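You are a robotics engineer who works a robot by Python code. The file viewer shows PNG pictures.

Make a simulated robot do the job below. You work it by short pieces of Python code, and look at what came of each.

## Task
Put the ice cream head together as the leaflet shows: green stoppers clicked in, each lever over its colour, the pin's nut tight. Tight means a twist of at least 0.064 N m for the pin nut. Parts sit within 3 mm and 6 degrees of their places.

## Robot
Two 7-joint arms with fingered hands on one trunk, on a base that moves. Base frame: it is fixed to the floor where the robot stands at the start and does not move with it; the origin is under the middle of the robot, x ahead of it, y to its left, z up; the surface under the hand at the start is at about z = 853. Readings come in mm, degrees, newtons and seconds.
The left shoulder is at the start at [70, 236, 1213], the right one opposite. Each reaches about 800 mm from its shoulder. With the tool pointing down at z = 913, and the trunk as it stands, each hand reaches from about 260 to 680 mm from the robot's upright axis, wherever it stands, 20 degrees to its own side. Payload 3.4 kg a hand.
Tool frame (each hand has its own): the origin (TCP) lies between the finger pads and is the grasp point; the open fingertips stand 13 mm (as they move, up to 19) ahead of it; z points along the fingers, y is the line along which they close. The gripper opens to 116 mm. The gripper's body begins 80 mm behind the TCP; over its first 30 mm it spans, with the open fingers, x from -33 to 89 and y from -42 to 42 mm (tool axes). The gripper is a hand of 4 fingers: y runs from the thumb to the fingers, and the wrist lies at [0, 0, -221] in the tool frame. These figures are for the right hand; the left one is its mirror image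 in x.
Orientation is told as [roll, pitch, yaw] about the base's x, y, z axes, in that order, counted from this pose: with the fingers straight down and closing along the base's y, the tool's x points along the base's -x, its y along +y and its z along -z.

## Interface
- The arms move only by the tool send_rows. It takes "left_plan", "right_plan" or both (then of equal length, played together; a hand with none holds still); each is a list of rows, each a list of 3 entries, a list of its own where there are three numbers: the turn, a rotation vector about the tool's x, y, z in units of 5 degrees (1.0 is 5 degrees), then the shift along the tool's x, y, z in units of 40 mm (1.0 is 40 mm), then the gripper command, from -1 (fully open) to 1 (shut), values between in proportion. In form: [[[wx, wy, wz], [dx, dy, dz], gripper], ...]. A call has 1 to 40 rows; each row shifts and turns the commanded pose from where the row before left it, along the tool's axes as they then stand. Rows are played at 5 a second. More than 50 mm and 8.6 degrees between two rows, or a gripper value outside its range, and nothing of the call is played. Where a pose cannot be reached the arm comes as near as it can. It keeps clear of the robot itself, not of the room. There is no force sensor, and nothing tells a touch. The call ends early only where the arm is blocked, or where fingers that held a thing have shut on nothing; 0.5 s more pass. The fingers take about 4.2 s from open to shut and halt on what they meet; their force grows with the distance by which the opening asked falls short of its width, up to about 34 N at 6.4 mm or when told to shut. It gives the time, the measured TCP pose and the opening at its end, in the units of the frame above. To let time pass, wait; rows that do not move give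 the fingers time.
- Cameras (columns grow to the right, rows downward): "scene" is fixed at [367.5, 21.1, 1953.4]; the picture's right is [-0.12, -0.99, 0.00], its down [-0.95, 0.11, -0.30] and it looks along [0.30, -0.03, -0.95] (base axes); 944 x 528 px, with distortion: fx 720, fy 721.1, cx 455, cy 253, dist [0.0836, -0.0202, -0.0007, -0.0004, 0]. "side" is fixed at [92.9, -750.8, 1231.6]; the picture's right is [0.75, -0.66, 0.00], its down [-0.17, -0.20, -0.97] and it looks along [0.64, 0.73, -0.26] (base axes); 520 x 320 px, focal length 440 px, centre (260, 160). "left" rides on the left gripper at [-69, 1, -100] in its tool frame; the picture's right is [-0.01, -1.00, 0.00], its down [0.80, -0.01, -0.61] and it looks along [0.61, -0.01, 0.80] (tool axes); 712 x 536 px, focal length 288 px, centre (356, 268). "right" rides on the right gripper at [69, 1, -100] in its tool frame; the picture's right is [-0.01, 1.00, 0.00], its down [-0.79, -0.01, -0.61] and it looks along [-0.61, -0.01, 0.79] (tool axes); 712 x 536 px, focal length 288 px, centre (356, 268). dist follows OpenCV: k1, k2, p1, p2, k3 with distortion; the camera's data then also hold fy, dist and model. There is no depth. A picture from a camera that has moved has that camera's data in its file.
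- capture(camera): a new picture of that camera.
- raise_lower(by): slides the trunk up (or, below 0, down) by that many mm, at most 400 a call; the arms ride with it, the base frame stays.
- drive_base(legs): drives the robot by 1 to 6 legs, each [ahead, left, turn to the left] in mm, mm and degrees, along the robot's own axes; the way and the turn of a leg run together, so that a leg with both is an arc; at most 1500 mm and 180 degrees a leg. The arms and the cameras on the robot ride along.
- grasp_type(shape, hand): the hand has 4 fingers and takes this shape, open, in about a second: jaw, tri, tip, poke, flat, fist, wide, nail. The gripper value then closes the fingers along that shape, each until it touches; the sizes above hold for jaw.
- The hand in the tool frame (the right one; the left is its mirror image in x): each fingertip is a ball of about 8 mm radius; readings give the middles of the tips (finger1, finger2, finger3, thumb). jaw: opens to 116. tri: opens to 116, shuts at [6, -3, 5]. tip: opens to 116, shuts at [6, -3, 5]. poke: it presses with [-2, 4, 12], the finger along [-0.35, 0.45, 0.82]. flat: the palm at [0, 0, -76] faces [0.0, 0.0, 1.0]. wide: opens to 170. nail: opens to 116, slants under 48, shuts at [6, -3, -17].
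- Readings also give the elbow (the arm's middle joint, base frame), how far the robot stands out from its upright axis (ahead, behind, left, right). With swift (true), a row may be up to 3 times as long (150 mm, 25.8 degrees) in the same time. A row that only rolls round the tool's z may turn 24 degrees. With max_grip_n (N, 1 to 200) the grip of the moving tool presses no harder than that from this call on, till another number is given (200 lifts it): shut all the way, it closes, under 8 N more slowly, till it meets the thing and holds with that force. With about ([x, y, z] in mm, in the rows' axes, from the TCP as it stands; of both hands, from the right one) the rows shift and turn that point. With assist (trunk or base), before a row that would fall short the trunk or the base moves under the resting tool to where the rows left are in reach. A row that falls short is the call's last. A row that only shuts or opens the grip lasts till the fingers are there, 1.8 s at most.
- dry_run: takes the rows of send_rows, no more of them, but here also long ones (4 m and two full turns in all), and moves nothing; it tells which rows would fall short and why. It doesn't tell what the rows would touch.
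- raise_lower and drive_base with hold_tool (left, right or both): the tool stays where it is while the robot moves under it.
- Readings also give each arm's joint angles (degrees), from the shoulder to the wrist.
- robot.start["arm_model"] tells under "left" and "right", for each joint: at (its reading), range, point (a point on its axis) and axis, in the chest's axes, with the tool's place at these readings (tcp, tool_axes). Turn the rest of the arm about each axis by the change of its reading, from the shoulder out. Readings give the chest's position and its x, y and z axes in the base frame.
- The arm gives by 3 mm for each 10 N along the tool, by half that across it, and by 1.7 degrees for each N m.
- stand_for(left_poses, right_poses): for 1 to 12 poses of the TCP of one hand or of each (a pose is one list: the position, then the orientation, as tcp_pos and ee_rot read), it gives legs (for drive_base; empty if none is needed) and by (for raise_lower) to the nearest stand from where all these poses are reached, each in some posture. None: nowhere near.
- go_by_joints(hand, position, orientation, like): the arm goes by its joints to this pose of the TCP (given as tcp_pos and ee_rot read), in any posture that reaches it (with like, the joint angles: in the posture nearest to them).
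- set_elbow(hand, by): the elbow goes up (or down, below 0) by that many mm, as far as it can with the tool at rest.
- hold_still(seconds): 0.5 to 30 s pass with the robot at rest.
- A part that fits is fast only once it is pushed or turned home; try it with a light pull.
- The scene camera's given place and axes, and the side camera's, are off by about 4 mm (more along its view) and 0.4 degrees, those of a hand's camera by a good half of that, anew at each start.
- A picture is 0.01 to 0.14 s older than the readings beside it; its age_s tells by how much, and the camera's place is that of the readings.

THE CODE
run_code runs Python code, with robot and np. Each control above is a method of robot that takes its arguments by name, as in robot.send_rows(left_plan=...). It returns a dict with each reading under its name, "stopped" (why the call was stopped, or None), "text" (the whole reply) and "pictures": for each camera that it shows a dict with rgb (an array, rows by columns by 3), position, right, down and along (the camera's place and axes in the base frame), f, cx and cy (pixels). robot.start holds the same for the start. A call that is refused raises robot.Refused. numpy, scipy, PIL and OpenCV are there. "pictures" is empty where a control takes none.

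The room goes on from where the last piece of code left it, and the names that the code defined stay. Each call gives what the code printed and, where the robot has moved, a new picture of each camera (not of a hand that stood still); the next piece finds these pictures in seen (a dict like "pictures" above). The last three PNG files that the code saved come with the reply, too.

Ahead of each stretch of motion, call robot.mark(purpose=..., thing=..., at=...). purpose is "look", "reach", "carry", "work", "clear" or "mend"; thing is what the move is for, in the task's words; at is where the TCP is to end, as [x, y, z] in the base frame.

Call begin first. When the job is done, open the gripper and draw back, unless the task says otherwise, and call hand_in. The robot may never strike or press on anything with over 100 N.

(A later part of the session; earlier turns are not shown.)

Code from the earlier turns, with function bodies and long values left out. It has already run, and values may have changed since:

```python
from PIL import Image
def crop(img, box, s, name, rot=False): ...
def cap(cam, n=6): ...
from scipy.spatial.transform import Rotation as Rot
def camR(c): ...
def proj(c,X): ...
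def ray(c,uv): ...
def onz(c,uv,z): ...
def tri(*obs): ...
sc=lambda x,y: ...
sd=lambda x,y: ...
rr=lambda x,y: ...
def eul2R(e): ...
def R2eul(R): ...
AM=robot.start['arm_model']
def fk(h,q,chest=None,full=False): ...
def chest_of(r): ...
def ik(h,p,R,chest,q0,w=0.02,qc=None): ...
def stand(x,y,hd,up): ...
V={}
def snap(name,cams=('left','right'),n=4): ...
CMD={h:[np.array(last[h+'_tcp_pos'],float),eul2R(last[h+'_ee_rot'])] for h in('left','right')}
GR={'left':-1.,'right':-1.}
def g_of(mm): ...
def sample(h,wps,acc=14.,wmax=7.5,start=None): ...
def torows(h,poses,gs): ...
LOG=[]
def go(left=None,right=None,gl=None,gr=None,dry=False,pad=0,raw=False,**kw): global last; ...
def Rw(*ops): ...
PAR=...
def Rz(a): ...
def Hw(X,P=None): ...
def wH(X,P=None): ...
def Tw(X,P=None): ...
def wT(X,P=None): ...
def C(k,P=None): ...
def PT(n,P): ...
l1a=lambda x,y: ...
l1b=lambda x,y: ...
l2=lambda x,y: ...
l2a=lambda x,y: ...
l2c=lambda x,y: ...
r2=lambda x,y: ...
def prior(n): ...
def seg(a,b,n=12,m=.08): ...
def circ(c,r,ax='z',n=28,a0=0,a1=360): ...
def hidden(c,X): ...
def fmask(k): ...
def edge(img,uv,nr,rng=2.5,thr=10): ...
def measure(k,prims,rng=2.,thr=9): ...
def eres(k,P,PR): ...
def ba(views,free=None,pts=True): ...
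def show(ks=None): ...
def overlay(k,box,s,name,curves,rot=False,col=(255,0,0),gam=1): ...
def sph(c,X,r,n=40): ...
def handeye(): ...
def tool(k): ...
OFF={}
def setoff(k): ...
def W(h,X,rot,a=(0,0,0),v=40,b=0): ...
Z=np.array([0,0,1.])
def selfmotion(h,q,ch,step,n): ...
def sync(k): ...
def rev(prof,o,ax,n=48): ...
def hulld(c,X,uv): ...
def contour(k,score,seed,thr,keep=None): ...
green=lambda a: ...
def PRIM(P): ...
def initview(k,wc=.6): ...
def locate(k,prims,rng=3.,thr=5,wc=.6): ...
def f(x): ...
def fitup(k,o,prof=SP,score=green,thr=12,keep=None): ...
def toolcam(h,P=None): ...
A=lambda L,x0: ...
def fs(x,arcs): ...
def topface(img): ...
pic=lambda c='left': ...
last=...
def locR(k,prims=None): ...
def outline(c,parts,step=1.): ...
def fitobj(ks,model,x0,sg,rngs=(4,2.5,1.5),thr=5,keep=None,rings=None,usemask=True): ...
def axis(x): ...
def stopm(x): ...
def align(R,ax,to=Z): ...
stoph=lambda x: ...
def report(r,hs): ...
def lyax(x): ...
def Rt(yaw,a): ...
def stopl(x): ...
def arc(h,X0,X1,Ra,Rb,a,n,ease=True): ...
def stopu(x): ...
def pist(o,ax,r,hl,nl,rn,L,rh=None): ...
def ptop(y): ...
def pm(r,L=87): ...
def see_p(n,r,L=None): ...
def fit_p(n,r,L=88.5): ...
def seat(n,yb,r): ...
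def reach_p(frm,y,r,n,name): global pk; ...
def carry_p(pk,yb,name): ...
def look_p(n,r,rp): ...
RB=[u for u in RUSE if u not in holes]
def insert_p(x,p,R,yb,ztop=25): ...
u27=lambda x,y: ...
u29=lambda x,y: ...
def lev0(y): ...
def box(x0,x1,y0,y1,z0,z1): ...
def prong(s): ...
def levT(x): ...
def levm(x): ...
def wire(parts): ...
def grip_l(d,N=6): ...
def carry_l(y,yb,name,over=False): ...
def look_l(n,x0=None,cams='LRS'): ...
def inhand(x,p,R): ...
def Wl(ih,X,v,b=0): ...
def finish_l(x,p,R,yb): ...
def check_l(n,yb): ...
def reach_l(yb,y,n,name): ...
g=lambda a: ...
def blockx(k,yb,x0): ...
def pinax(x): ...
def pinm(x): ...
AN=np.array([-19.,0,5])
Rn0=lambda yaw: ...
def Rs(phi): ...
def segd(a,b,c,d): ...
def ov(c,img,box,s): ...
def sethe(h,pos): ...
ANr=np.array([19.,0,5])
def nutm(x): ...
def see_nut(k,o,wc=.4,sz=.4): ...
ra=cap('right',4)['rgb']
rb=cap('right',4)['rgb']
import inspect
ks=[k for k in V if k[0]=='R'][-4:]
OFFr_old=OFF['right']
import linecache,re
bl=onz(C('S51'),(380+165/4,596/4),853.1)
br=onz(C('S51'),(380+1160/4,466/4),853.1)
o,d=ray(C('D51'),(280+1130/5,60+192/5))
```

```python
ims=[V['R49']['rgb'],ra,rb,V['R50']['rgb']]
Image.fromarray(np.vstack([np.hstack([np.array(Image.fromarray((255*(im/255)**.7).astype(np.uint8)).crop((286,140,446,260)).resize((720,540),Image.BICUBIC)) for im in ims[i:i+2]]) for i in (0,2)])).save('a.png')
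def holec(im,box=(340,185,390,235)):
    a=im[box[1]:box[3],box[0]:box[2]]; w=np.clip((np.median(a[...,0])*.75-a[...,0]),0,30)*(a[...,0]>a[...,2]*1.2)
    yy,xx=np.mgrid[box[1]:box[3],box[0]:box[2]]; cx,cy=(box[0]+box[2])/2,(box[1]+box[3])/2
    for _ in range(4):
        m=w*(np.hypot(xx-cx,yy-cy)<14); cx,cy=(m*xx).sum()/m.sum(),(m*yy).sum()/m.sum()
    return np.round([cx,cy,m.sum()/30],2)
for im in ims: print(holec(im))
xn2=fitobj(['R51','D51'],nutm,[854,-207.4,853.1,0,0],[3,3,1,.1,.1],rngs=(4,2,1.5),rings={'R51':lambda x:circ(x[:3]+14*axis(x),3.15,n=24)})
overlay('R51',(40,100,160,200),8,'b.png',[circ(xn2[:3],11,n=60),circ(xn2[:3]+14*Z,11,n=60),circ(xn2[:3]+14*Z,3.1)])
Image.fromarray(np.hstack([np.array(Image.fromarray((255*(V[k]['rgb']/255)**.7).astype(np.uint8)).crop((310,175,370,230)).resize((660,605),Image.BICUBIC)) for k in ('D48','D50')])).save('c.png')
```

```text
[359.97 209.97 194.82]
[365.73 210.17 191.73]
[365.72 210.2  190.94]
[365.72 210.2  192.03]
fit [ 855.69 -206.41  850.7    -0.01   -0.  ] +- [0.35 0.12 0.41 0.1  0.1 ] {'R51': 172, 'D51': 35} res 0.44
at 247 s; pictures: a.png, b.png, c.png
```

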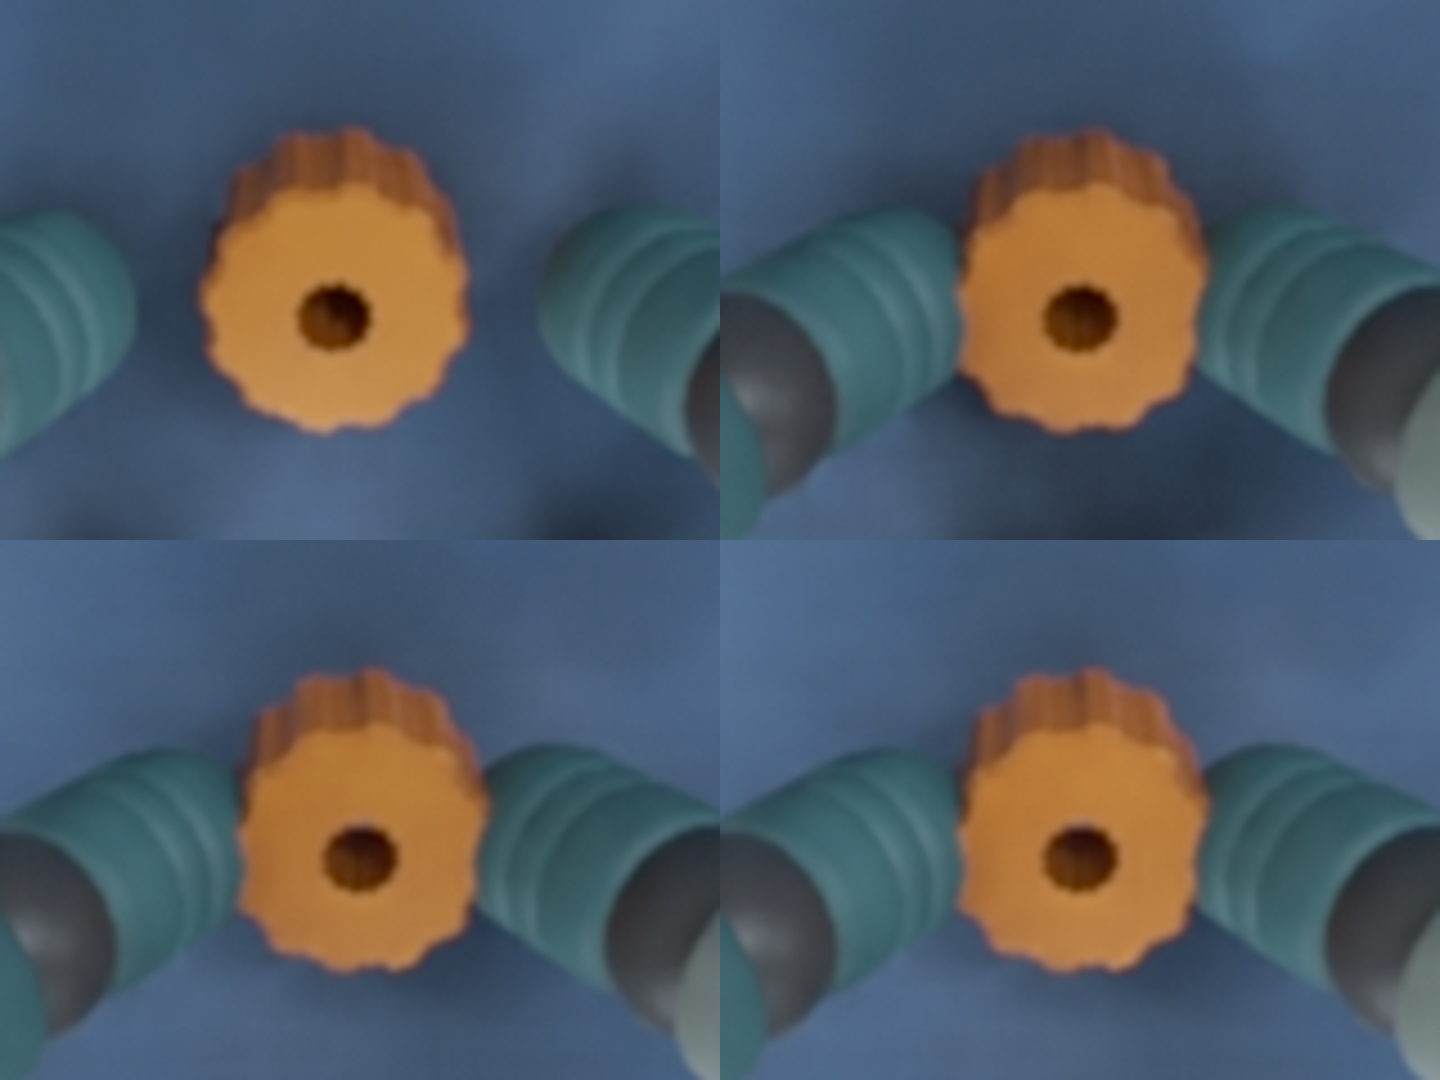

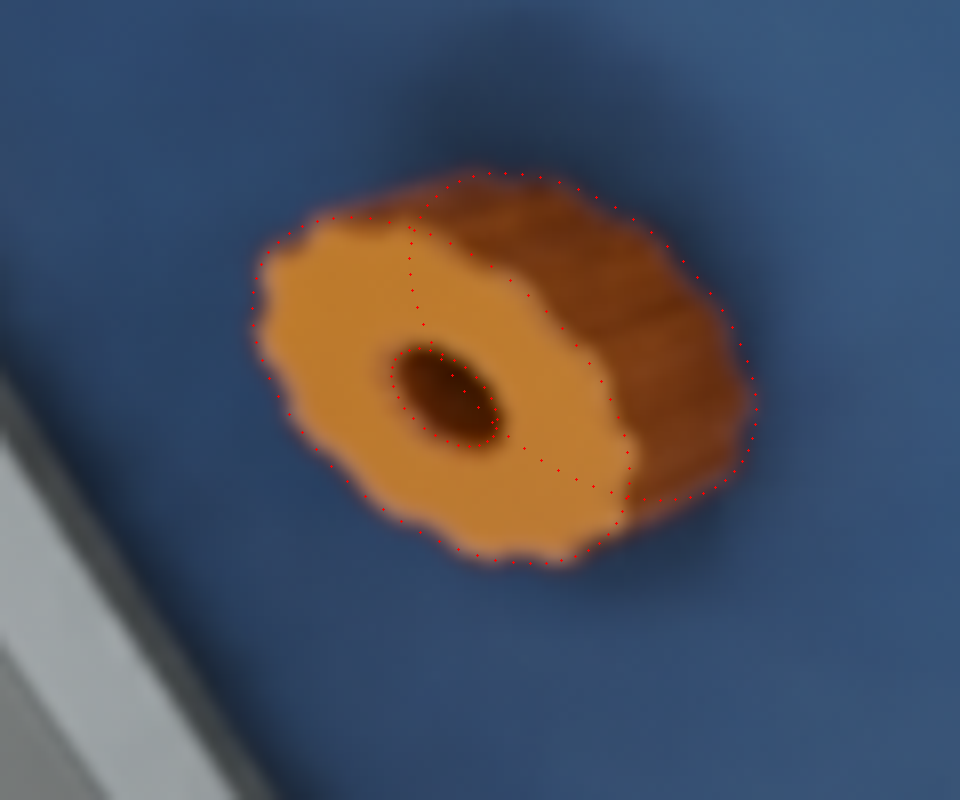

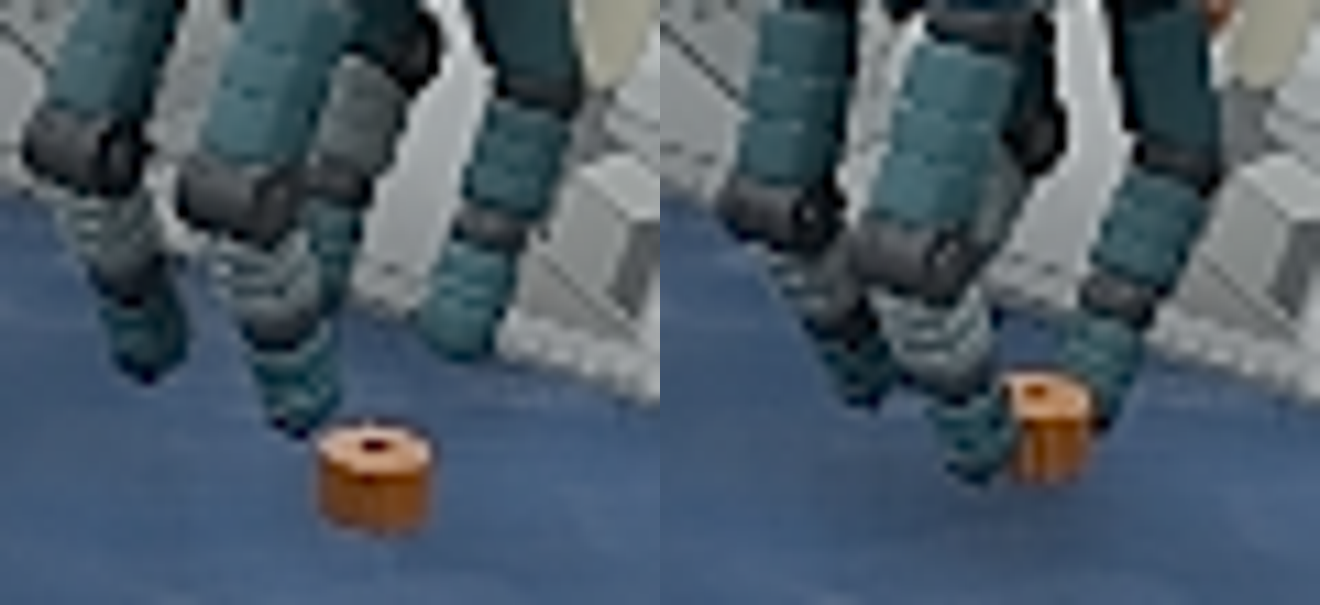

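```python
OFF['right']=(np.array([-1.5,.5,-.5]),OFFr_old[1])
nut1=np.array([854.8,-206.8,853.1]); Rq=Rt(125,0)
w=W('right',nut1+Z*32,Rq,ANr,30)
go(right=[w,W('right',nut1+Z*10,Rq,ANr,8)],dry=True)
```

```text
10 rows every row is in reach
right fingertips at the last pose, as now bent (base frame): [[849.0, -212.0, 863.0], [829.0, -180.0, 863.0], [839.0, -173.0, 863.0], [860.0, -205.0, 863.0]]
at 247 s; pictures: scene, side
```

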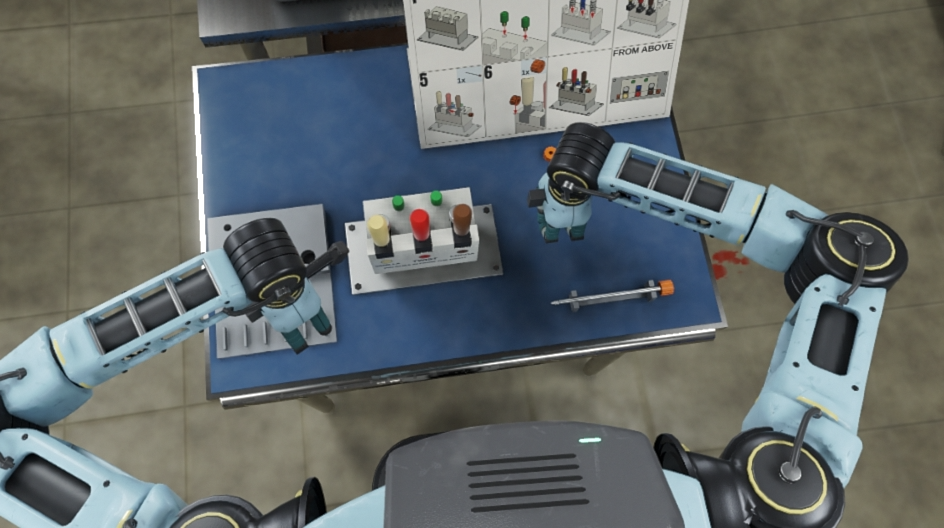

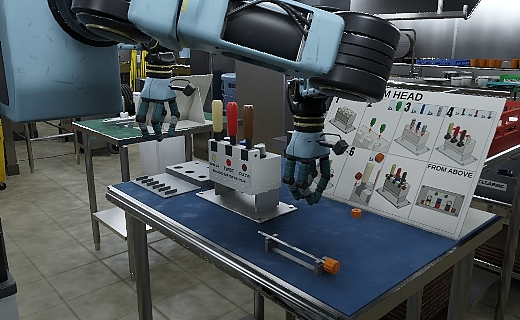

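```python
robot.mark(purpose='mend',thing="the pin's nut",at=W('right',nut1+Z*10,Rq,ANr)[0].round().tolist())
go(right=[w],gr=32,pad=1)
snap('52',('right','side'),3)
x,p,R=see_nut('R52',nut1,sz=3); print('in tool',R.T@(x[:3]-p))
x_,p,R=see_nut('R52',nut1,sz=.01); print('in tool',R.T@(x_[:3]-p))
overlay('R52',(256,110,476,280),4,'a.png',[circ(x[:3],11,n=60),circ(x[:3]+14*Z,11,n=60),circ(x[:3]+14*Z,3.1)])
x49,p49,R49=see_nut('R49',np.array([808,-209,852.]),sz=3); print('49 in tool',R49.T@(x49[:3]-p49))
print({k:round(v,1) for k,v in PAR.items() if not re.match(r'[LRSD]\d',k)})
```

```text
8 rows, clock 249.3
  right [843.8, -192.3, 890.5] off [-1.6 -0.6 -0.1] [ 0.2  0.  -0. ] gap 30.4 tips yz [[24.8, 4.7], [23.5, 4.3], [-23.7, 4.8], [-24.5, 4.6]] q [  71   18  -88   48 -100   74   -5]
R52 tool [ 844.19 -191.37  890.19] [ -0.34  -0.12 124.71] minus cmd [-1.21  0.37 -0.41] [ 0.2   0.01 -0.09]
fit [ 853.63 -205.06  849.22    0.01   -0.  ] +- [0.1  0.13 0.38 0.1  0.1 ] {'R52': 166} res 0.38
in tool [16.71  0.28 40.93]
R52 tool [ 844.05 -191.71  890.16] [ -0.34  -0.12 124.71] minus cmd [-1.36  0.03 -0.44] [ 0.2   0.01 -0.09]
fit [ 854.3  -206.71  853.1     0.03   -0.04] +- [0.06 0.06 0.01 0.1  0.1 ] {'R52': 163} res 0.57
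in tool [18.25  0.34 37.02]
R49 tool [ 807.46 -189.98  867.03] [ 0.26  0.13 91.21] minus cmd [-2.02 -0.02 -0.38] [-0.1   0.22  0.2 ]
fit [ 808.18 -208.28  849.29    0.04    0.01] +- [0.05 0.13 0.27 0.1  0.1 ] {'R49': 191} res 0.5
49 in tool [18.28 -0.41 17.78]
{'hx': 717.8, 'hy': 20.0, 'hz': 977.9, 'psi': 1.0, 'xf': -45.0, 'xb': 45.1, 'w': 78.1, 'p': 55.0, 'r1': 12.4, 'r2': 10.4, 'sx': 31.0, 'r3': 4.9, 'xl': -21.0, 'hl': 23.8, 'sw': 12.4, 'px': -32.8, 'pz': 13.3, 'r4': 3.7, 'zb': -75.2, 'pf': -59.8, 'pb': 60.1, 'pw': 119.6, 'pt': -120.0, 'tx': 718.6, 'ty': 260.0, 'tz': 876.2, 'tpsi': 1.0, 'tw': 90.0, 'tb': 85.1, 'tf': -25.0, 'tff': -134.9, 'tz2': -18.9, 'tp': 60.0, 'gx': 64.2, 'gh': 16.3, 'gr': 6.5, 'ph': 66.3, 'pr': 10.5, 'pr2': 8.5, 'lx': -108.3, 'lh': 99.8, 'lr': 9.0, 'scene0': 3.2, 'scene1': -0.4, 'scene2': -1.6, 'scene3': 0.1, 'scene4': -0.4, 'scene5': -0.3, 'side0': -3.1, 'side1': -1.1, 'side2': -2.0, 'side3': 0.2, 'side4': -0.2, 'side5': 0.2, 'left0': -1.0, 'left1': -0.1, 'left2': -0.7, 'left3': 0.1, 'left4': -0.0, 'left5': -0.2, 'right0': -2.2, 'right1': -0.7, 'right2': 3.9, 'right3': 0.0, 'right4': 0.3, 'right5': -0.2, 'tbot': -23.0}
at 249 s; pictures: scene, right, side, a.png
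```

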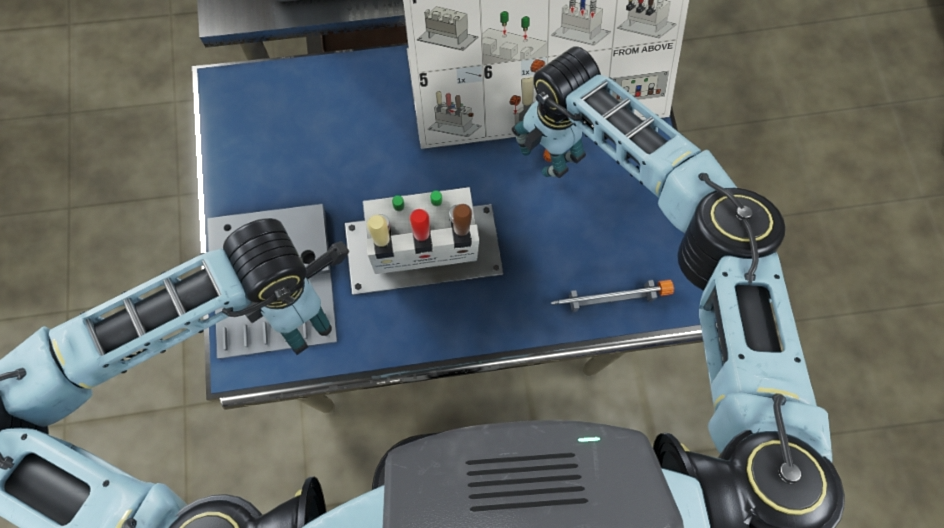

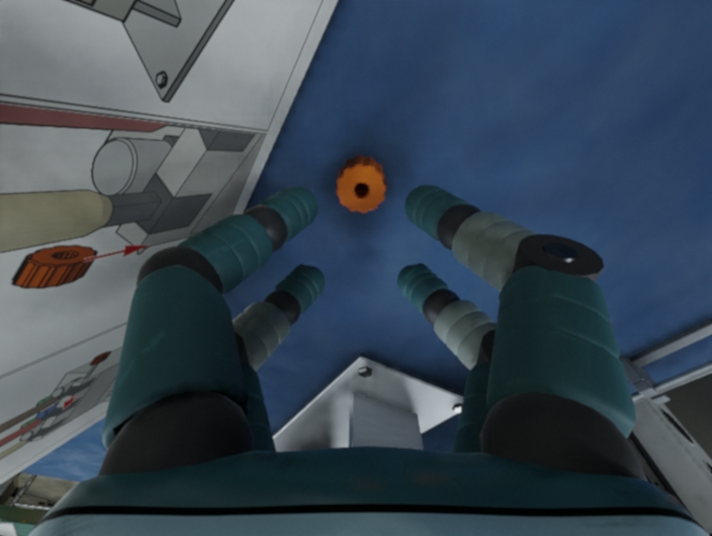

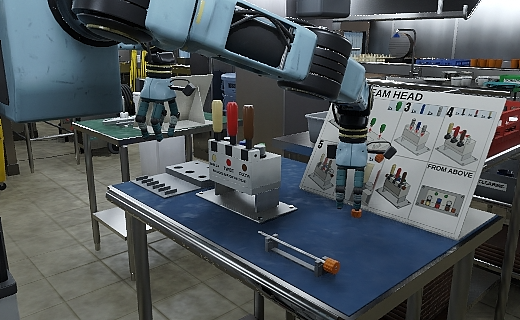

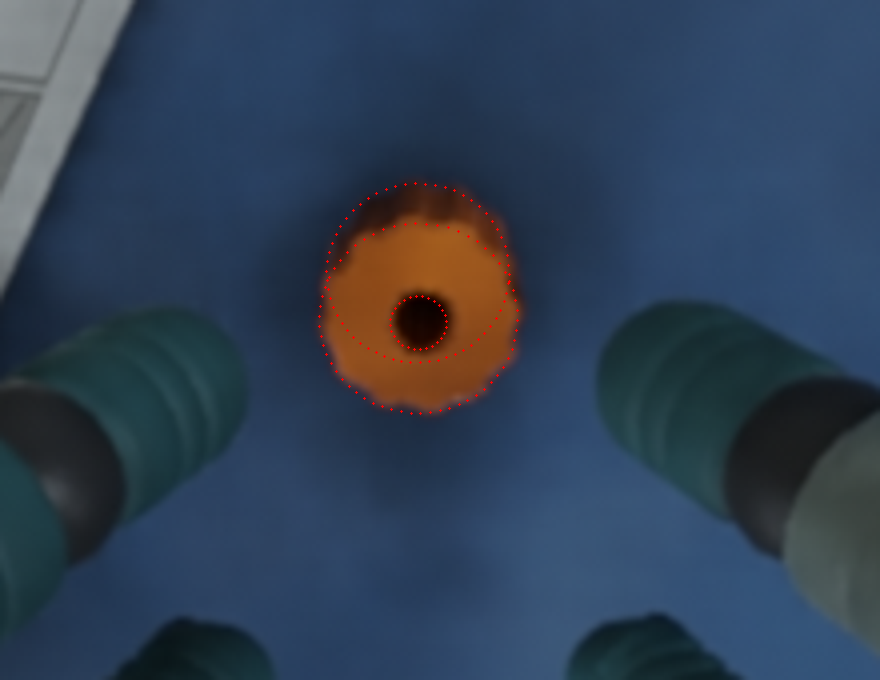

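```python
initview('R52',.4); setoff('R52')
go(right=[W('right',np.r_[854.05,-206.1,853.1+8.3],Rq,ANr,8)])
snap('53',('right','side'),4)
print(holec(V['R53']['rgb']))
Image.fromarray(np.hstack([np.array(Image.fromarray((255*(V[k]['rgb']/255)**.7).astype(np.uint8)).crop((286,140,446,300)).resize((720,720),Image.BICUBIC)) for k in ('R49','R53')])).save('a.png')
Image.fromarray(np.hstack([np.array(Image.fromarray((255*(V[k]['rgb']/255)**.7).astype(np.uint8)).crop((320,175,380,230)).resize((660,605),Image.BICUBIC)) for k in ('D52','D53')])).save('b.png')
Image.fromarray(np.clip(128+2*(V['R53']['rgb']-V['R52']['rgb']),0,255).astype(np.uint8)).save('c.png')
```

```text
R52 tool [ 843.99 -191.58  890.24] [ -0.34  -0.12 124.71] minus cmd [-1.42  0.16 -0.36] [ 0.2   0.01 -0.09]
4 rows, clock 250.5
  right [845.2, -191.1, 867.8] off [ 0.6 -0.4  1. ] [ 0.  -0.1  0.1] gap 30.8 tips yz [[24.8, 4.7], [23.5, 4.3], [-23.7, 4.8], [-24.5, 4.6]] q [  69   15  -89   42 -101   72   -7]
[364.57 211.39 231.71]
at 251 s; pictures: scene, right, side, a.png, b.png, c.png
```

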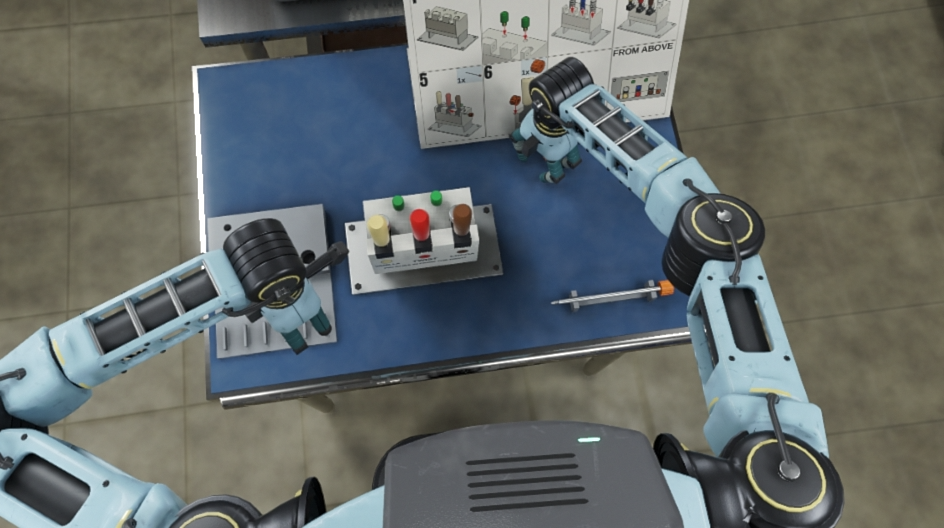

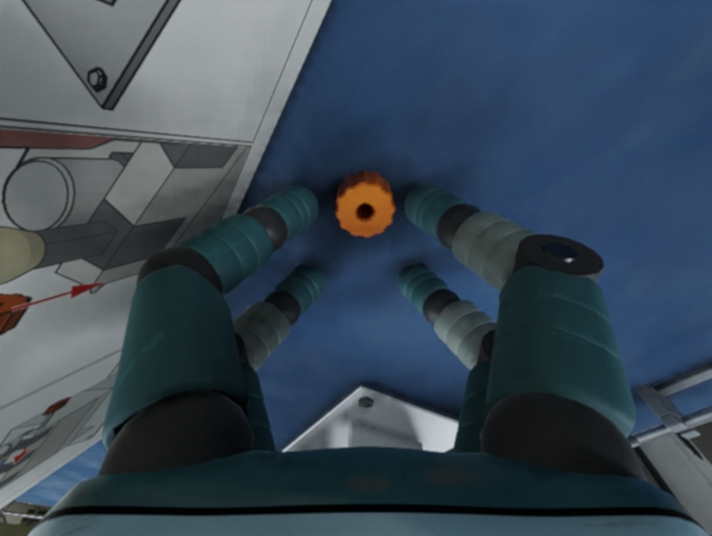

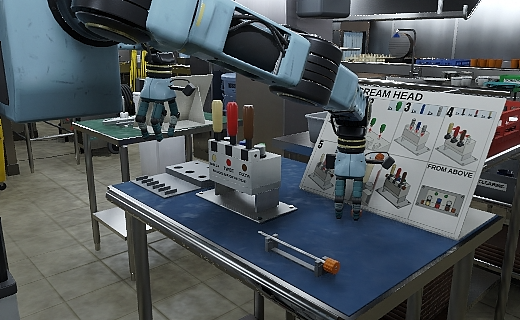

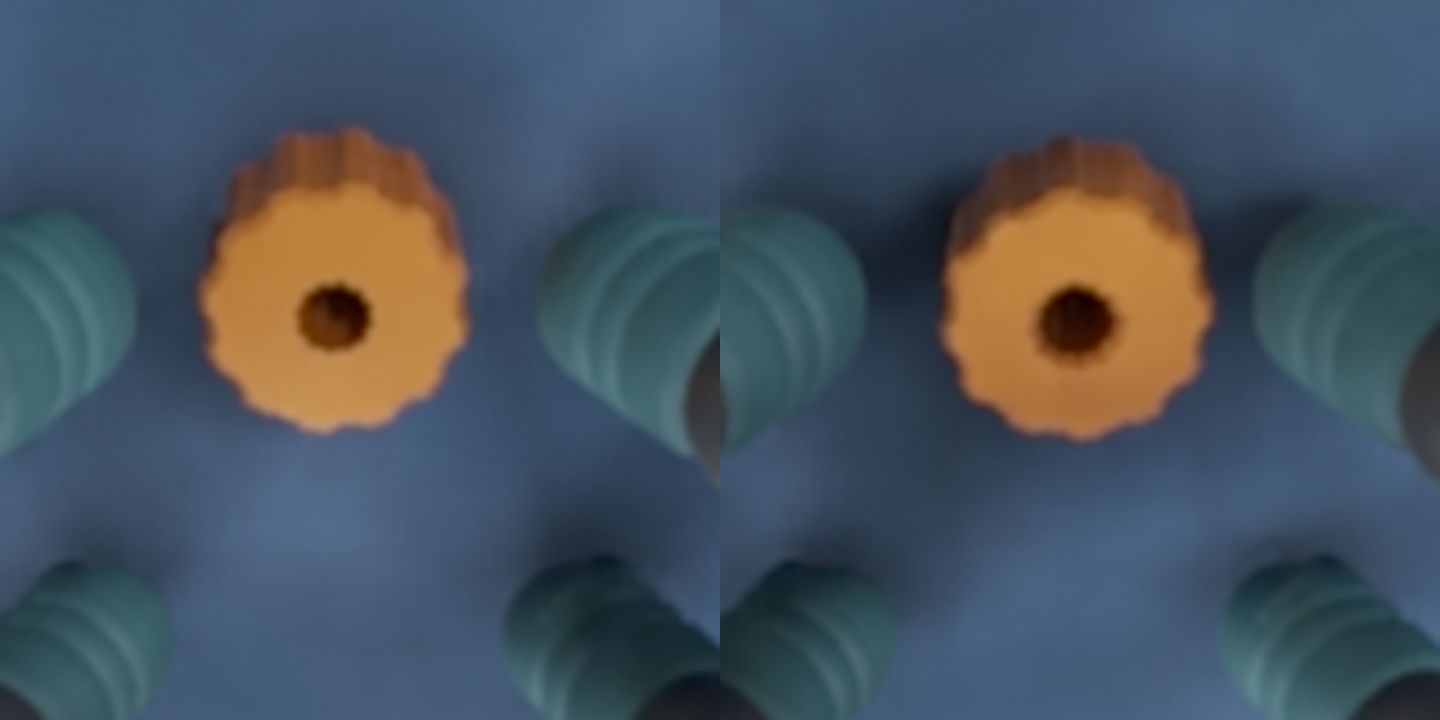

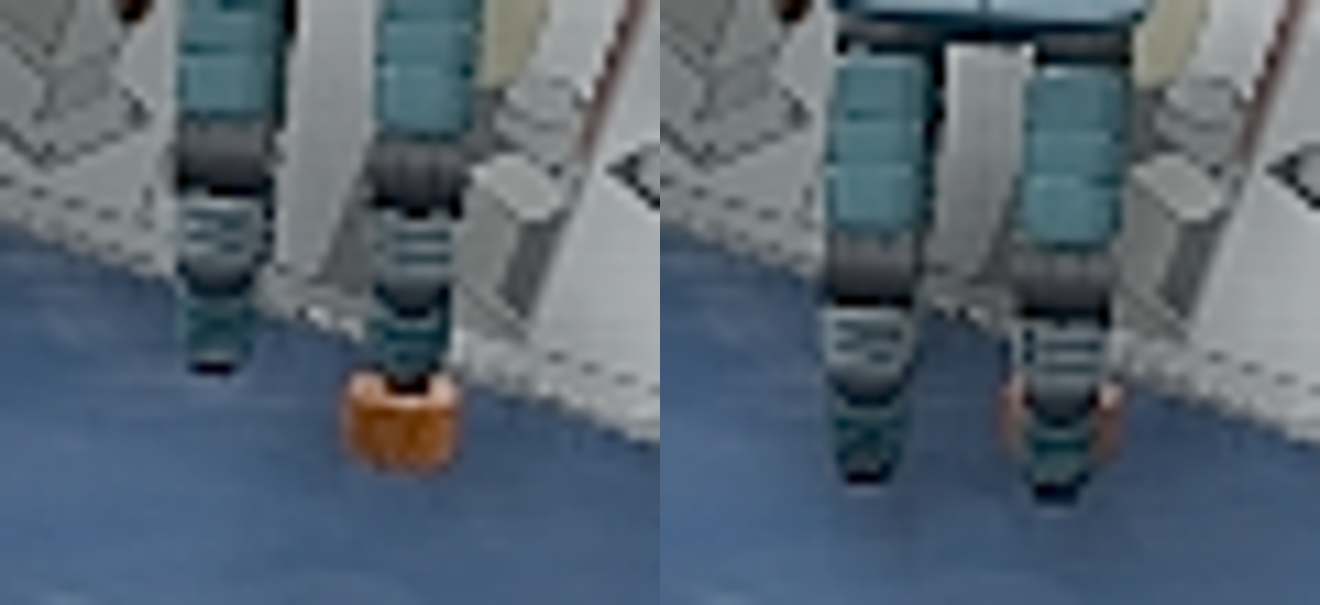

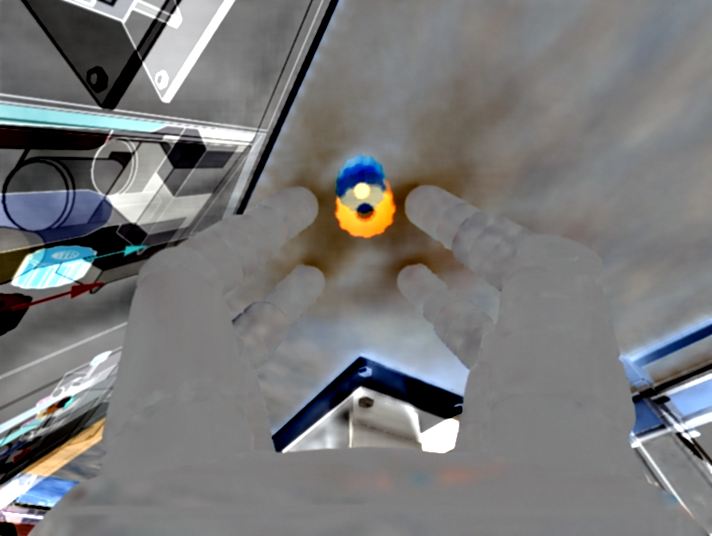

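```python
big=cap('right',24)['rgb']
def z(im,c,s=18,r=20): return np.array(Image.fromarray((255*(im/255)**.7).astype(np.uint8)).crop((c[0]-r,c[1]-r,c[0]+r,c[1]+r)).resize((2*r*s,2*r*s),Image.LANCZOS))
Image.fromarray(np.hstack([z(V['R49']['rgb'],(360,210)),z(big,(365,211))])).save('a.png')
crop(255*(V['R50']['rgb']/255)**.7,(0,300,160,440),7,'b.png')
crop(255*(V['R52']['rgb']/255)**.7,(0,200,160,320),7,'c.png')
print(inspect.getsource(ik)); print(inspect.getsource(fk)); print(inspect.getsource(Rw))
for h in('left','right'): print([j['range'] for j in AM[h]['joints']] if 'joints' in AM[h] else AM[h].keys())
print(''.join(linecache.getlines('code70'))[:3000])
```

```text
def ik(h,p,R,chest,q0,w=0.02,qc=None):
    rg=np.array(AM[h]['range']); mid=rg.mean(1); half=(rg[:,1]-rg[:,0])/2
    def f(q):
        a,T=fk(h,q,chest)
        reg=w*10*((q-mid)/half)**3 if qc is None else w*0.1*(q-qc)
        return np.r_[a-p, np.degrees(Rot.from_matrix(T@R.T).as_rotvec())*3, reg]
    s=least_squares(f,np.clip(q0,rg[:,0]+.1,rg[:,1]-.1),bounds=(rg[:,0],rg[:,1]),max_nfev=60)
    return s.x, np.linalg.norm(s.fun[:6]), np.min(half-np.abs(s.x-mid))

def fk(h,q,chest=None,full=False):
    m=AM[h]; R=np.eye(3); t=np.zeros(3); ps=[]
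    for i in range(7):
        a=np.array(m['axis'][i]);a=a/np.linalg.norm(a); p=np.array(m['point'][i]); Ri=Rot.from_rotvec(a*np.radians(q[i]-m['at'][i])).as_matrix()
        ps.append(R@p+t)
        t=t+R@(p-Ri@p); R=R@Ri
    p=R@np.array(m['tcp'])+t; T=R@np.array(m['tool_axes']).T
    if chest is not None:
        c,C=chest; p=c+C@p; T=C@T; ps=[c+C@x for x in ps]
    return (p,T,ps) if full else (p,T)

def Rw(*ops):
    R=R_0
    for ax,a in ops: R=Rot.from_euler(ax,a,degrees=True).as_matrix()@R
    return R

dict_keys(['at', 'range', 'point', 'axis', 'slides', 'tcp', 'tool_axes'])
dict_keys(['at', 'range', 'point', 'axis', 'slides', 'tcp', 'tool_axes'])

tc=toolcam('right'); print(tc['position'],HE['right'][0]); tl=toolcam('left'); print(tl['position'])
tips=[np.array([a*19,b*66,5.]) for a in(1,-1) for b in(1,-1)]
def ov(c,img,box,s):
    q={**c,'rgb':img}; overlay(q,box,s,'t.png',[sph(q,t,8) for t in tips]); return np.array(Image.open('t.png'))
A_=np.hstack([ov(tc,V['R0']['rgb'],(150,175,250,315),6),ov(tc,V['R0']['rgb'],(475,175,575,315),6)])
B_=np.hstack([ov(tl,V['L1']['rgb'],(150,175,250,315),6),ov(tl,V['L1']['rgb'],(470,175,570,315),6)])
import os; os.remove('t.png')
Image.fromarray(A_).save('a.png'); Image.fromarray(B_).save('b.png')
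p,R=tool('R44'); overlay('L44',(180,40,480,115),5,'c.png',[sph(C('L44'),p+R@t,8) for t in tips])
at 251 s; pictures: a.png, b.png, c.png
```

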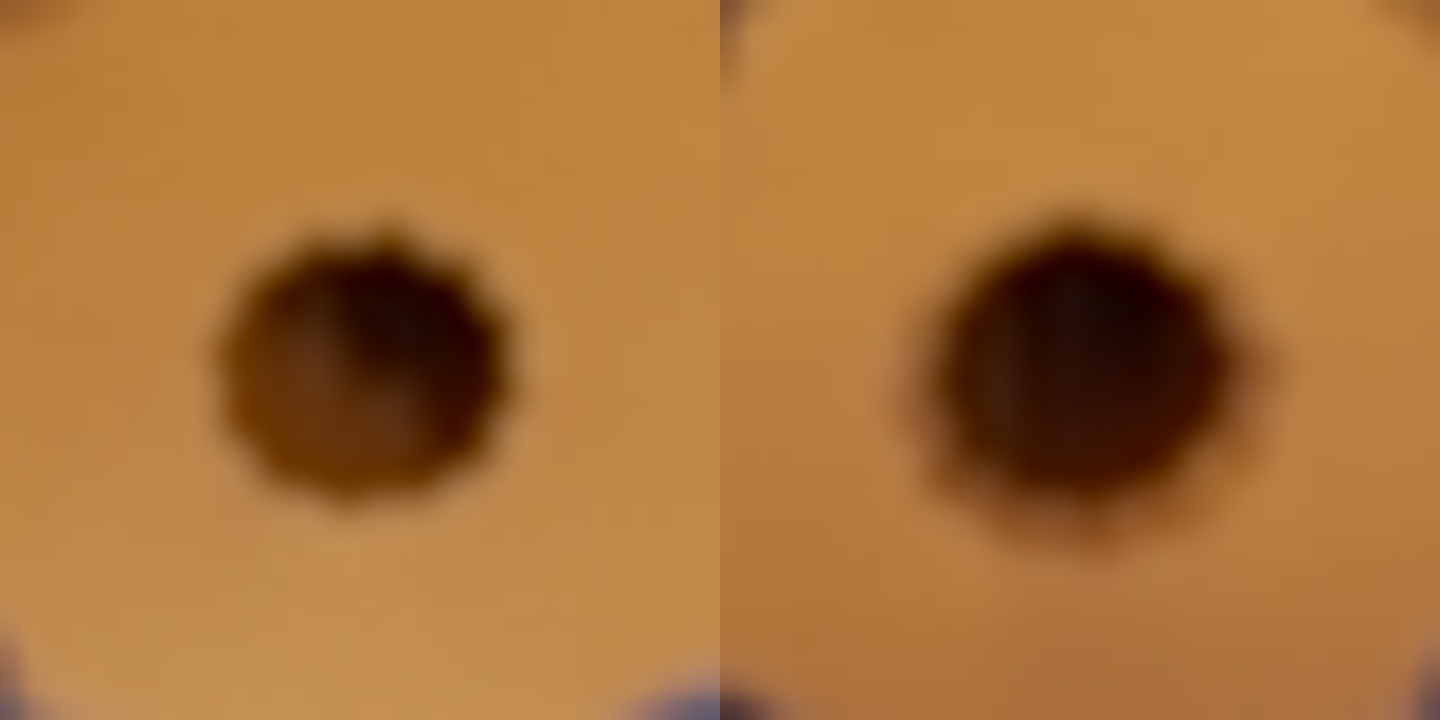

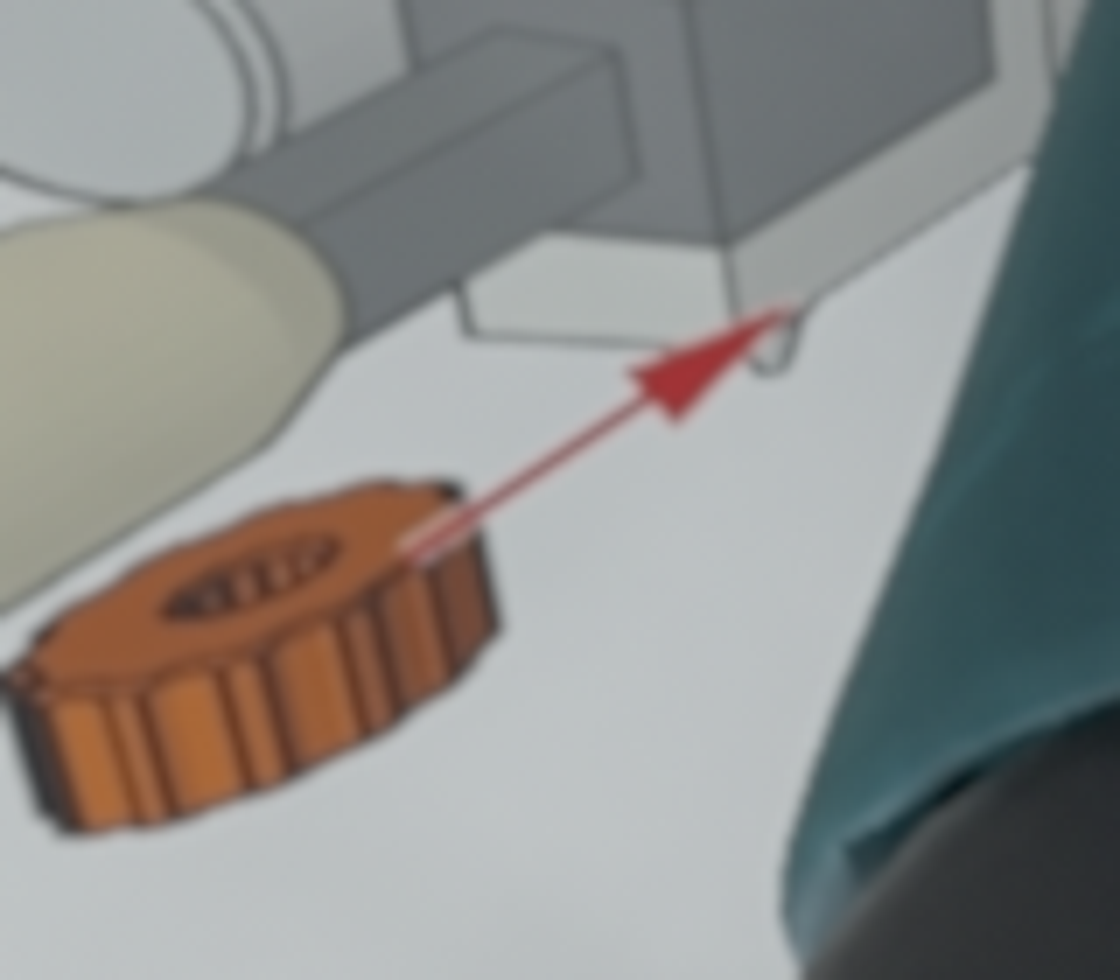

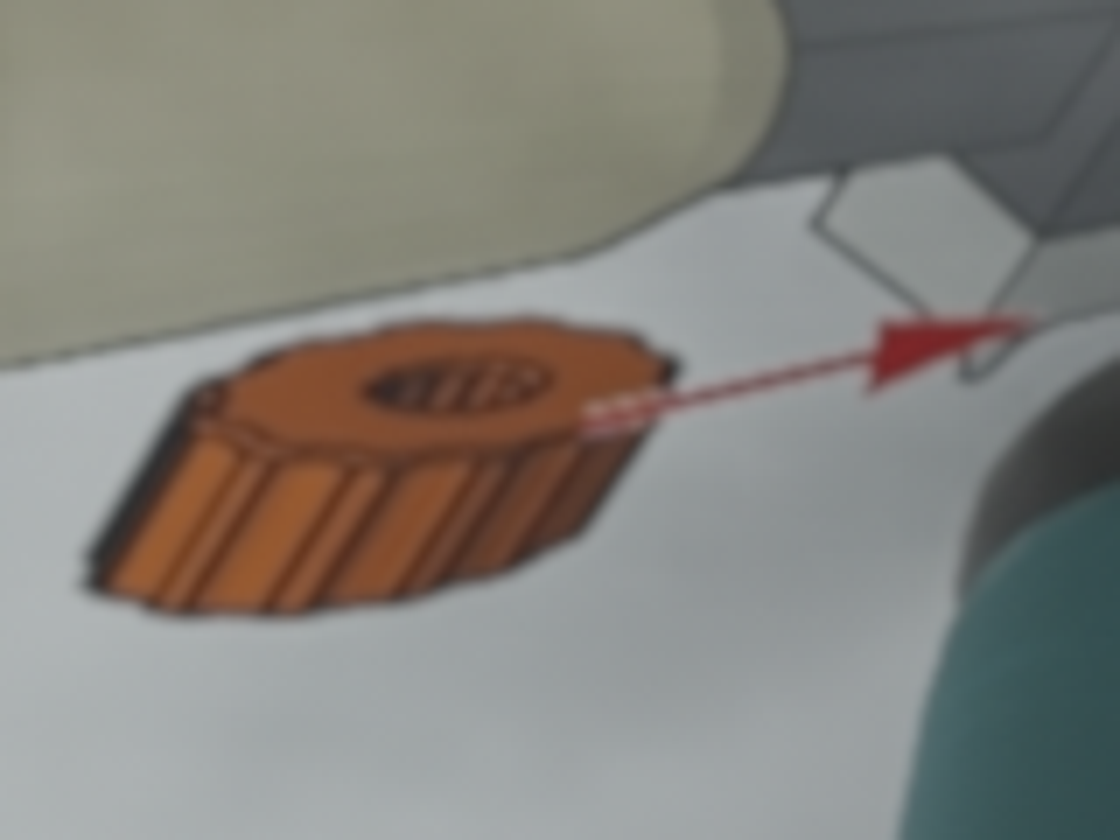

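```python
print(AM['left']['range'],AM['right']['range'])
ch=chest_of(last); print(ch[0])
qr=np.array(last['right_joint angles']); ql=np.array(last['left_joint angles'])
def track(h,q,poses):
    out=[]
    for p,R,*_ in poses:
        q,e,m=ik(h,p,R,ch,q); out.append((q,e,m))
    return out
def Rroll(R,a,ax=Z): return R@Rot.from_rotvec(np.array(ax)*np.radians(a)).as_matrix()
for X,g in [((590,-20,965),0),((600,-70,970),15),((620,-120,960),30),((590,60,965),0),((620,200,960),-10)]:
    for ro in (0,-45,45):
        Rr_=Rroll(Rt(91+g,90),ro); Rl_=Rz(g)@Rs(-90-ro)
        a=track('right',qr,sample('right',[W('right',X,Rr_,ANr)])[2::4]+[W('right',X,Rr_,ANr)])[-1]
        b=track('left',ql,sample('left',[W('left',X,Rl_,AN)])[2::4]+[W('left',X,Rl_,AN)])[-1]
        print(X,g,ro,'Rz',Rr_[:,2].round(1),'cam',Rr_[:,0].round(1),-Rl_[:,0].round(1),a[0].round(),round(a[1],1),round(a[2]),'|',b[0].round(),round(b[1],1),round(b[2]))
```

```text
[[-66.0, 170.0], [-23.0, 147.0], [-147.0, 147.0], [2.0, 144.0], [-164.0, 164.0], [-115.0, 115.0], [-172.0, 172.0]] [[-66.0, 170.0], [-23.0, 147.0], [-147.0, 147.0], [2.0, 144.0], [-164.0, 164.0], [-115.0, 115.0], [-172.0, 172.0]]
[ 253.2  -19.3 1282.7]
(590, -20, 965) 0 0 Rz [-0.  1. -0.] cam [ 0. -0. -1.] [ 1.  -0.1 -0. ] [ 15.  48. -55. 103. -33.  46. -23.] 0.0 41 | [  11.   46.  -54.  100.  -36.   50. -115.] 0.0 44
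(590, -20, 965) 0 -45 Rz [-0.  1. -0.] cam [ 0.7  0.  -0.7] [ 0.7 -0.1  0.7] [ 13.  48. -55. 104. -34.  46. -70.] 0.0 40 | [   6.   42.  -46.  100.  -47.   51. -153.] 0.0 19
(590, -20, 965) 0 45 Rz [-0.  1. -0.] cam [-0.7 -0.  -0.7] [ 0.7 -0.1 -0.7] [ 19.  47. -59.  99. -30.  47.  20.] 0.0 45 | [ 18.  49. -62. 100. -23.  48. -79.] 0.0 44
(600, -70, 970) 15 0 Rz [-0.3  1.  -0. ] cam [ 0. -0. -1.] [ 1.   0.2 -0. ] [ 33.  49. -67.  89. -27.  68. -24.] 0.0 47 | [   3.   40.  -53.  108.  -39.   28. -117.] 0.0 36
(600, -70, 970) 15 -45 Rz [-0.3  1.  -0. ] cam [ 0.7  0.2 -0.7] [0.7 0.1 0.7] [ 29.  50. -65.  91. -28.  68. -70.] 0.0 47 | [  -3.   35.  -45.  108.  -57.   30. -150.] 0.0 22
(600, -70, 970) 15 45 Rz [-0.3  1.  -0. ] cam [-0.7 -0.2 -0.7] [ 0.7  0.1 -0.7] [ 35.  46. -68.  85. -27.  70.  21.] 0.0 45 | [  9.  42. -60. 108. -21.  27. -88.] 0.0 36
(620, -120, 960) 30 0 Rz [-0.5  0.9 -0. ] cam [ 0. -0. -1.] [ 0.9  0.4 -0. ] [ 51.  40. -84.  64. -21.  93. -30.] 0.0 22 | [  26.   35.  -86.  105. -109.  -21.  -40.] 0.0 39
(620, -120, 960) 30 -45 Rz [-0.5  0.9 -0. ] cam [ 0.6  0.4 -0.7] [0.6 0.3 0.7] [ 49.  42. -83.  66. -23.  92. -76.] 0.0 23 | [  18.   34.  -77.  105. -110.  -14.  -89.] 0.0 39
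(620, -120, 960) 30 45 Rz [-0.5  0.9 -0. ] cam [-0.6 -0.4 -0.7] [ 0.6  0.3 -0.7] [ 52.  36. -85.  59. -21.  94.  14.] 0.0 21 | [ -7.  22. -48. 105. -40.  16. -86.] 0.0 39
(590, 60, 965) 0 0 Rz [-0.  1. -0.] cam [ 0. -0. -1.] [ 1.  -0.1 -0. ] [ 17.  35. -59. 100. -45.  39. -15.] 0.0 44 | [  10.   57.  -53.   99.  -26.   59. -123.] 0.0 45
(590, 60, 965) 0 -45 Rz [-0.  1. -0.] cam [ 0.7  0.  -0.7] [ 0.7 -0.1  0.7] [ 17.  36. -61. 101. -42.  37. -63.] 0.0 43 | [   2.   53.  -41.   99.  -37.   60. -160.] 0.0 12
(590, 60, 965) 0 45 Rz [-0.  1. -0.] cam [-0.7 -0.  -0.7] [ 0.7 -0.1 -0.7] [ 21.  34. -61.  96. -40.  40.  27.] 0.0 48 | [ 12.  58. -55.  99. -20.  60. -81.] 0.0 45
(620, 200, 960) -10 0 Rz [ 0.2  1.  -0. ] cam [-0. -0. -1.] [ 1.  -0.2 -0. ] [ 27.  13. -72.  85. -35.  17. -26.] 0.0 36 | [  27.   58.  -59.   69.  -24.   94. -125.] 0.0 21
(620, 200, 960) -10 -45 Rz [ 0.2  1.  -0. ] cam [ 0.7 -0.1 -0.7] [ 0.7 -0.2  0.7] [ 23.  12. -70.  86. -43.  17. -67.] 0.0 35 | [  15.   52.  -38.   69.  -38.   95. -163.] 0.0 9
(620, 200, 960) -10 45 Rz [ 0.2  1.  -0. ] cam [-0.7  0.1 -0.7] [ 0.7 -0.2 -0.7] [ 29.  12. -73.  81. -31.  19.  16.] 0.0 35 | [ 34.  59. -72.  69. -14.  94. -84.] 0.0 21
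at 251 s; pictures: none, as the robot has not moved
```

```python
def handpts(h,gap=20):
    o=[]
    for x in(19,-19):
        for s in(1,-1):
            t=np.array([x,s*(gap/2+8),5,9.5]);k=np.array([x,s*(40+gap*.27),-32,13]);b=np.array([x,s*29,-80,13])
            o+=list(np.linspace(t,k,5))+list(np.linspace(k,b,4))[1:]
    o+=[[x,y,z,12] for x in(-21,0,21) for y in(-30,0,30) for z in(-88,-112)]
    o+=[[75,0,-108,22],[50,0,-110,14],[0,0,-135,36],[0,0,-165,40],[0,0,-221,68]]
    o=np.array(o,float)
    if h=='left': o[:,0]*=-1
    return o
def boxd(P,lo,hi): return np.linalg.norm(np.maximum(np.maximum(np.array(lo)-P,P-np.array(hi)),0),axis=1)
def room(P):
    H=(P-Hw([0,0,0]))@Rz(PAR['psi'])
    return {'head':np.minimum(boxd(H,[-45,-78,-125],[45,78,0]),boxd(H,[-45,-78,0],[-21,78,24])),'tops':boxd(H,[-13,-67,0],[38,67,27]),
      'levers':np.min([boxd(H,[-33,y,20],[-33,y,113])-11 for y in(-55,0,55)],0),'table':P[:,2]-853+np.maximum(515-P[:,0],0),
      'tray':boxd(P,[583,168,850],[805,352,877]),'stand':boxd(P,[590,-355,850],[616,-163,888]),'board':np.where(P[:,1]<60,(895+.488*(P[:,2]-853)-P[:,0])*.9,999)}
def clear(h,poses,gap=20,arm=True,step=1):
    hp=handpts(h,gap); q=np.array(last[h+'_joint angles']); res={}; ch=chest_of(last); ms=[]
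    for i,(p,R,*_) in enumerate(poses):
        P=p+hp[:,:3]@R.T; r=hp[:,3]
        if arm and (i%2==0 or i==len(poses)-1):
            q,e,m=ik(h,p,R,ch,q); ms.append((round(m),round(e,1))); J=fk(h,q,ch,True)[2]; P=np.vstack([P,np.linspace(p+R@[0,0,-221],J[3],6)[1:]]); r=np.r_[r,55,55,55,60,70]
        for k,d in room(P).items():
            j=np.argmin(d-r); 
            if k not in res or (d-r)[j]<res[k][0]: res[k]=(round((d-r)[j]),i,int(j))
    print(h,len(poses),res); 
    if arm: print('   q end',q.round(),'min margin',min(ms))
XH=np.array([612,-105,965.]); gH=20
RHr=Rroll(Rt(91+gH,90),45)
for cr in (0,-22,22):
    RHl=Rz(gH)@Rs(-135+cr); nH=RHr[:,2]
    wr_=W('right',XH,RHr,ANr); wl_=W('left',XH+7*nH,RHl,AN)
    A_=wr_[0]+OFF['right'][0]+np.array([[19,16.3,5],[19,-16.3,5],[-19,6,5],[-19,-6,5]])@RHr.T
    for nm,a,b in(('open',23,23),('shut',16.3,6)):
        B_=wl_[0]+OFF['left'][0]+np.array([[-19,a,5],[-19,-a,5],[19,b,5],[19,-b,5]])@RHl.T
        print(cr,nm,np.linalg.norm(A_[:,None]-B_[None],axis=2).min().round(1),end='; ')
    print()
    sv=dict(GR); 
    pl=[W('left',XH+150*nH,RHl,AN),W('left',XH+45*nH,RHl,AN),W('left',XH+25*nH,RHl,AN),W('left',XH+15*nH,RHl,AN),wl_]
    pr=[W('right',[720,-190,900],Rt(111,0),ANr),wr_,wr_,wr_,wr_]
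    print(robot.dry_run(left_plan=torows('left',pl,[g_of(30)]*5),right_plan=torows('right',pr,[g_of(16)]*5))['text'])
```

```text
0 open 17.6; 0 shut 23.6; 
every row is in reach
left fingertips at the last pose, as now bent (base frame): [[595.0, -105.0, 947.0], [569.0, -112.0, 974.0], [602.0, -99.0, 1009.0], [628.0, -92.0, 982.0]]
right fingertips at the last pose, as now bent (base frame): [[596.0, -112.0, 982.0], [622.0, -102.0, 1008.0], [653.0, -90.0, 974.0], [628.0, -100.0, 947.0]]
-22 open 18.3; -22 shut 19.5; 
every row is in reach
left fingertips at the last pose, as now bent (base frame): [[590.0, -107.0, 955.0], [575.0, -109.0, 990.0], [618.0, -92.0, 1009.0], [633.0, -90.0, 974.0]]
right fingertips at the last pose, as now bent (base frame): [[596.0, -112.0, 982.0], [622.0, -102.0, 1008.0], [653.0, -90.0, 974.0], [628.0, -100.0, 947.0]]
22 open 18.3; 22 shut 19.5; 
every row is in reach
left fingertips at the last pose, as now bent (base frame): [[602.0, -102.0, 942.0], [569.0, -112.0, 956.0], [587.0, -104.0, 1002.0], [620.0, -95.0, 988.0]]
right fingertips at the last pose, as now bent (base frame): [[596.0, -112.0, 982.0], [622.0, -102.0, 1008.0], [653.0, -90.0, 974.0], [628.0, -100.0, 947.0]]
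at 251 s; pictures: scene, side
```

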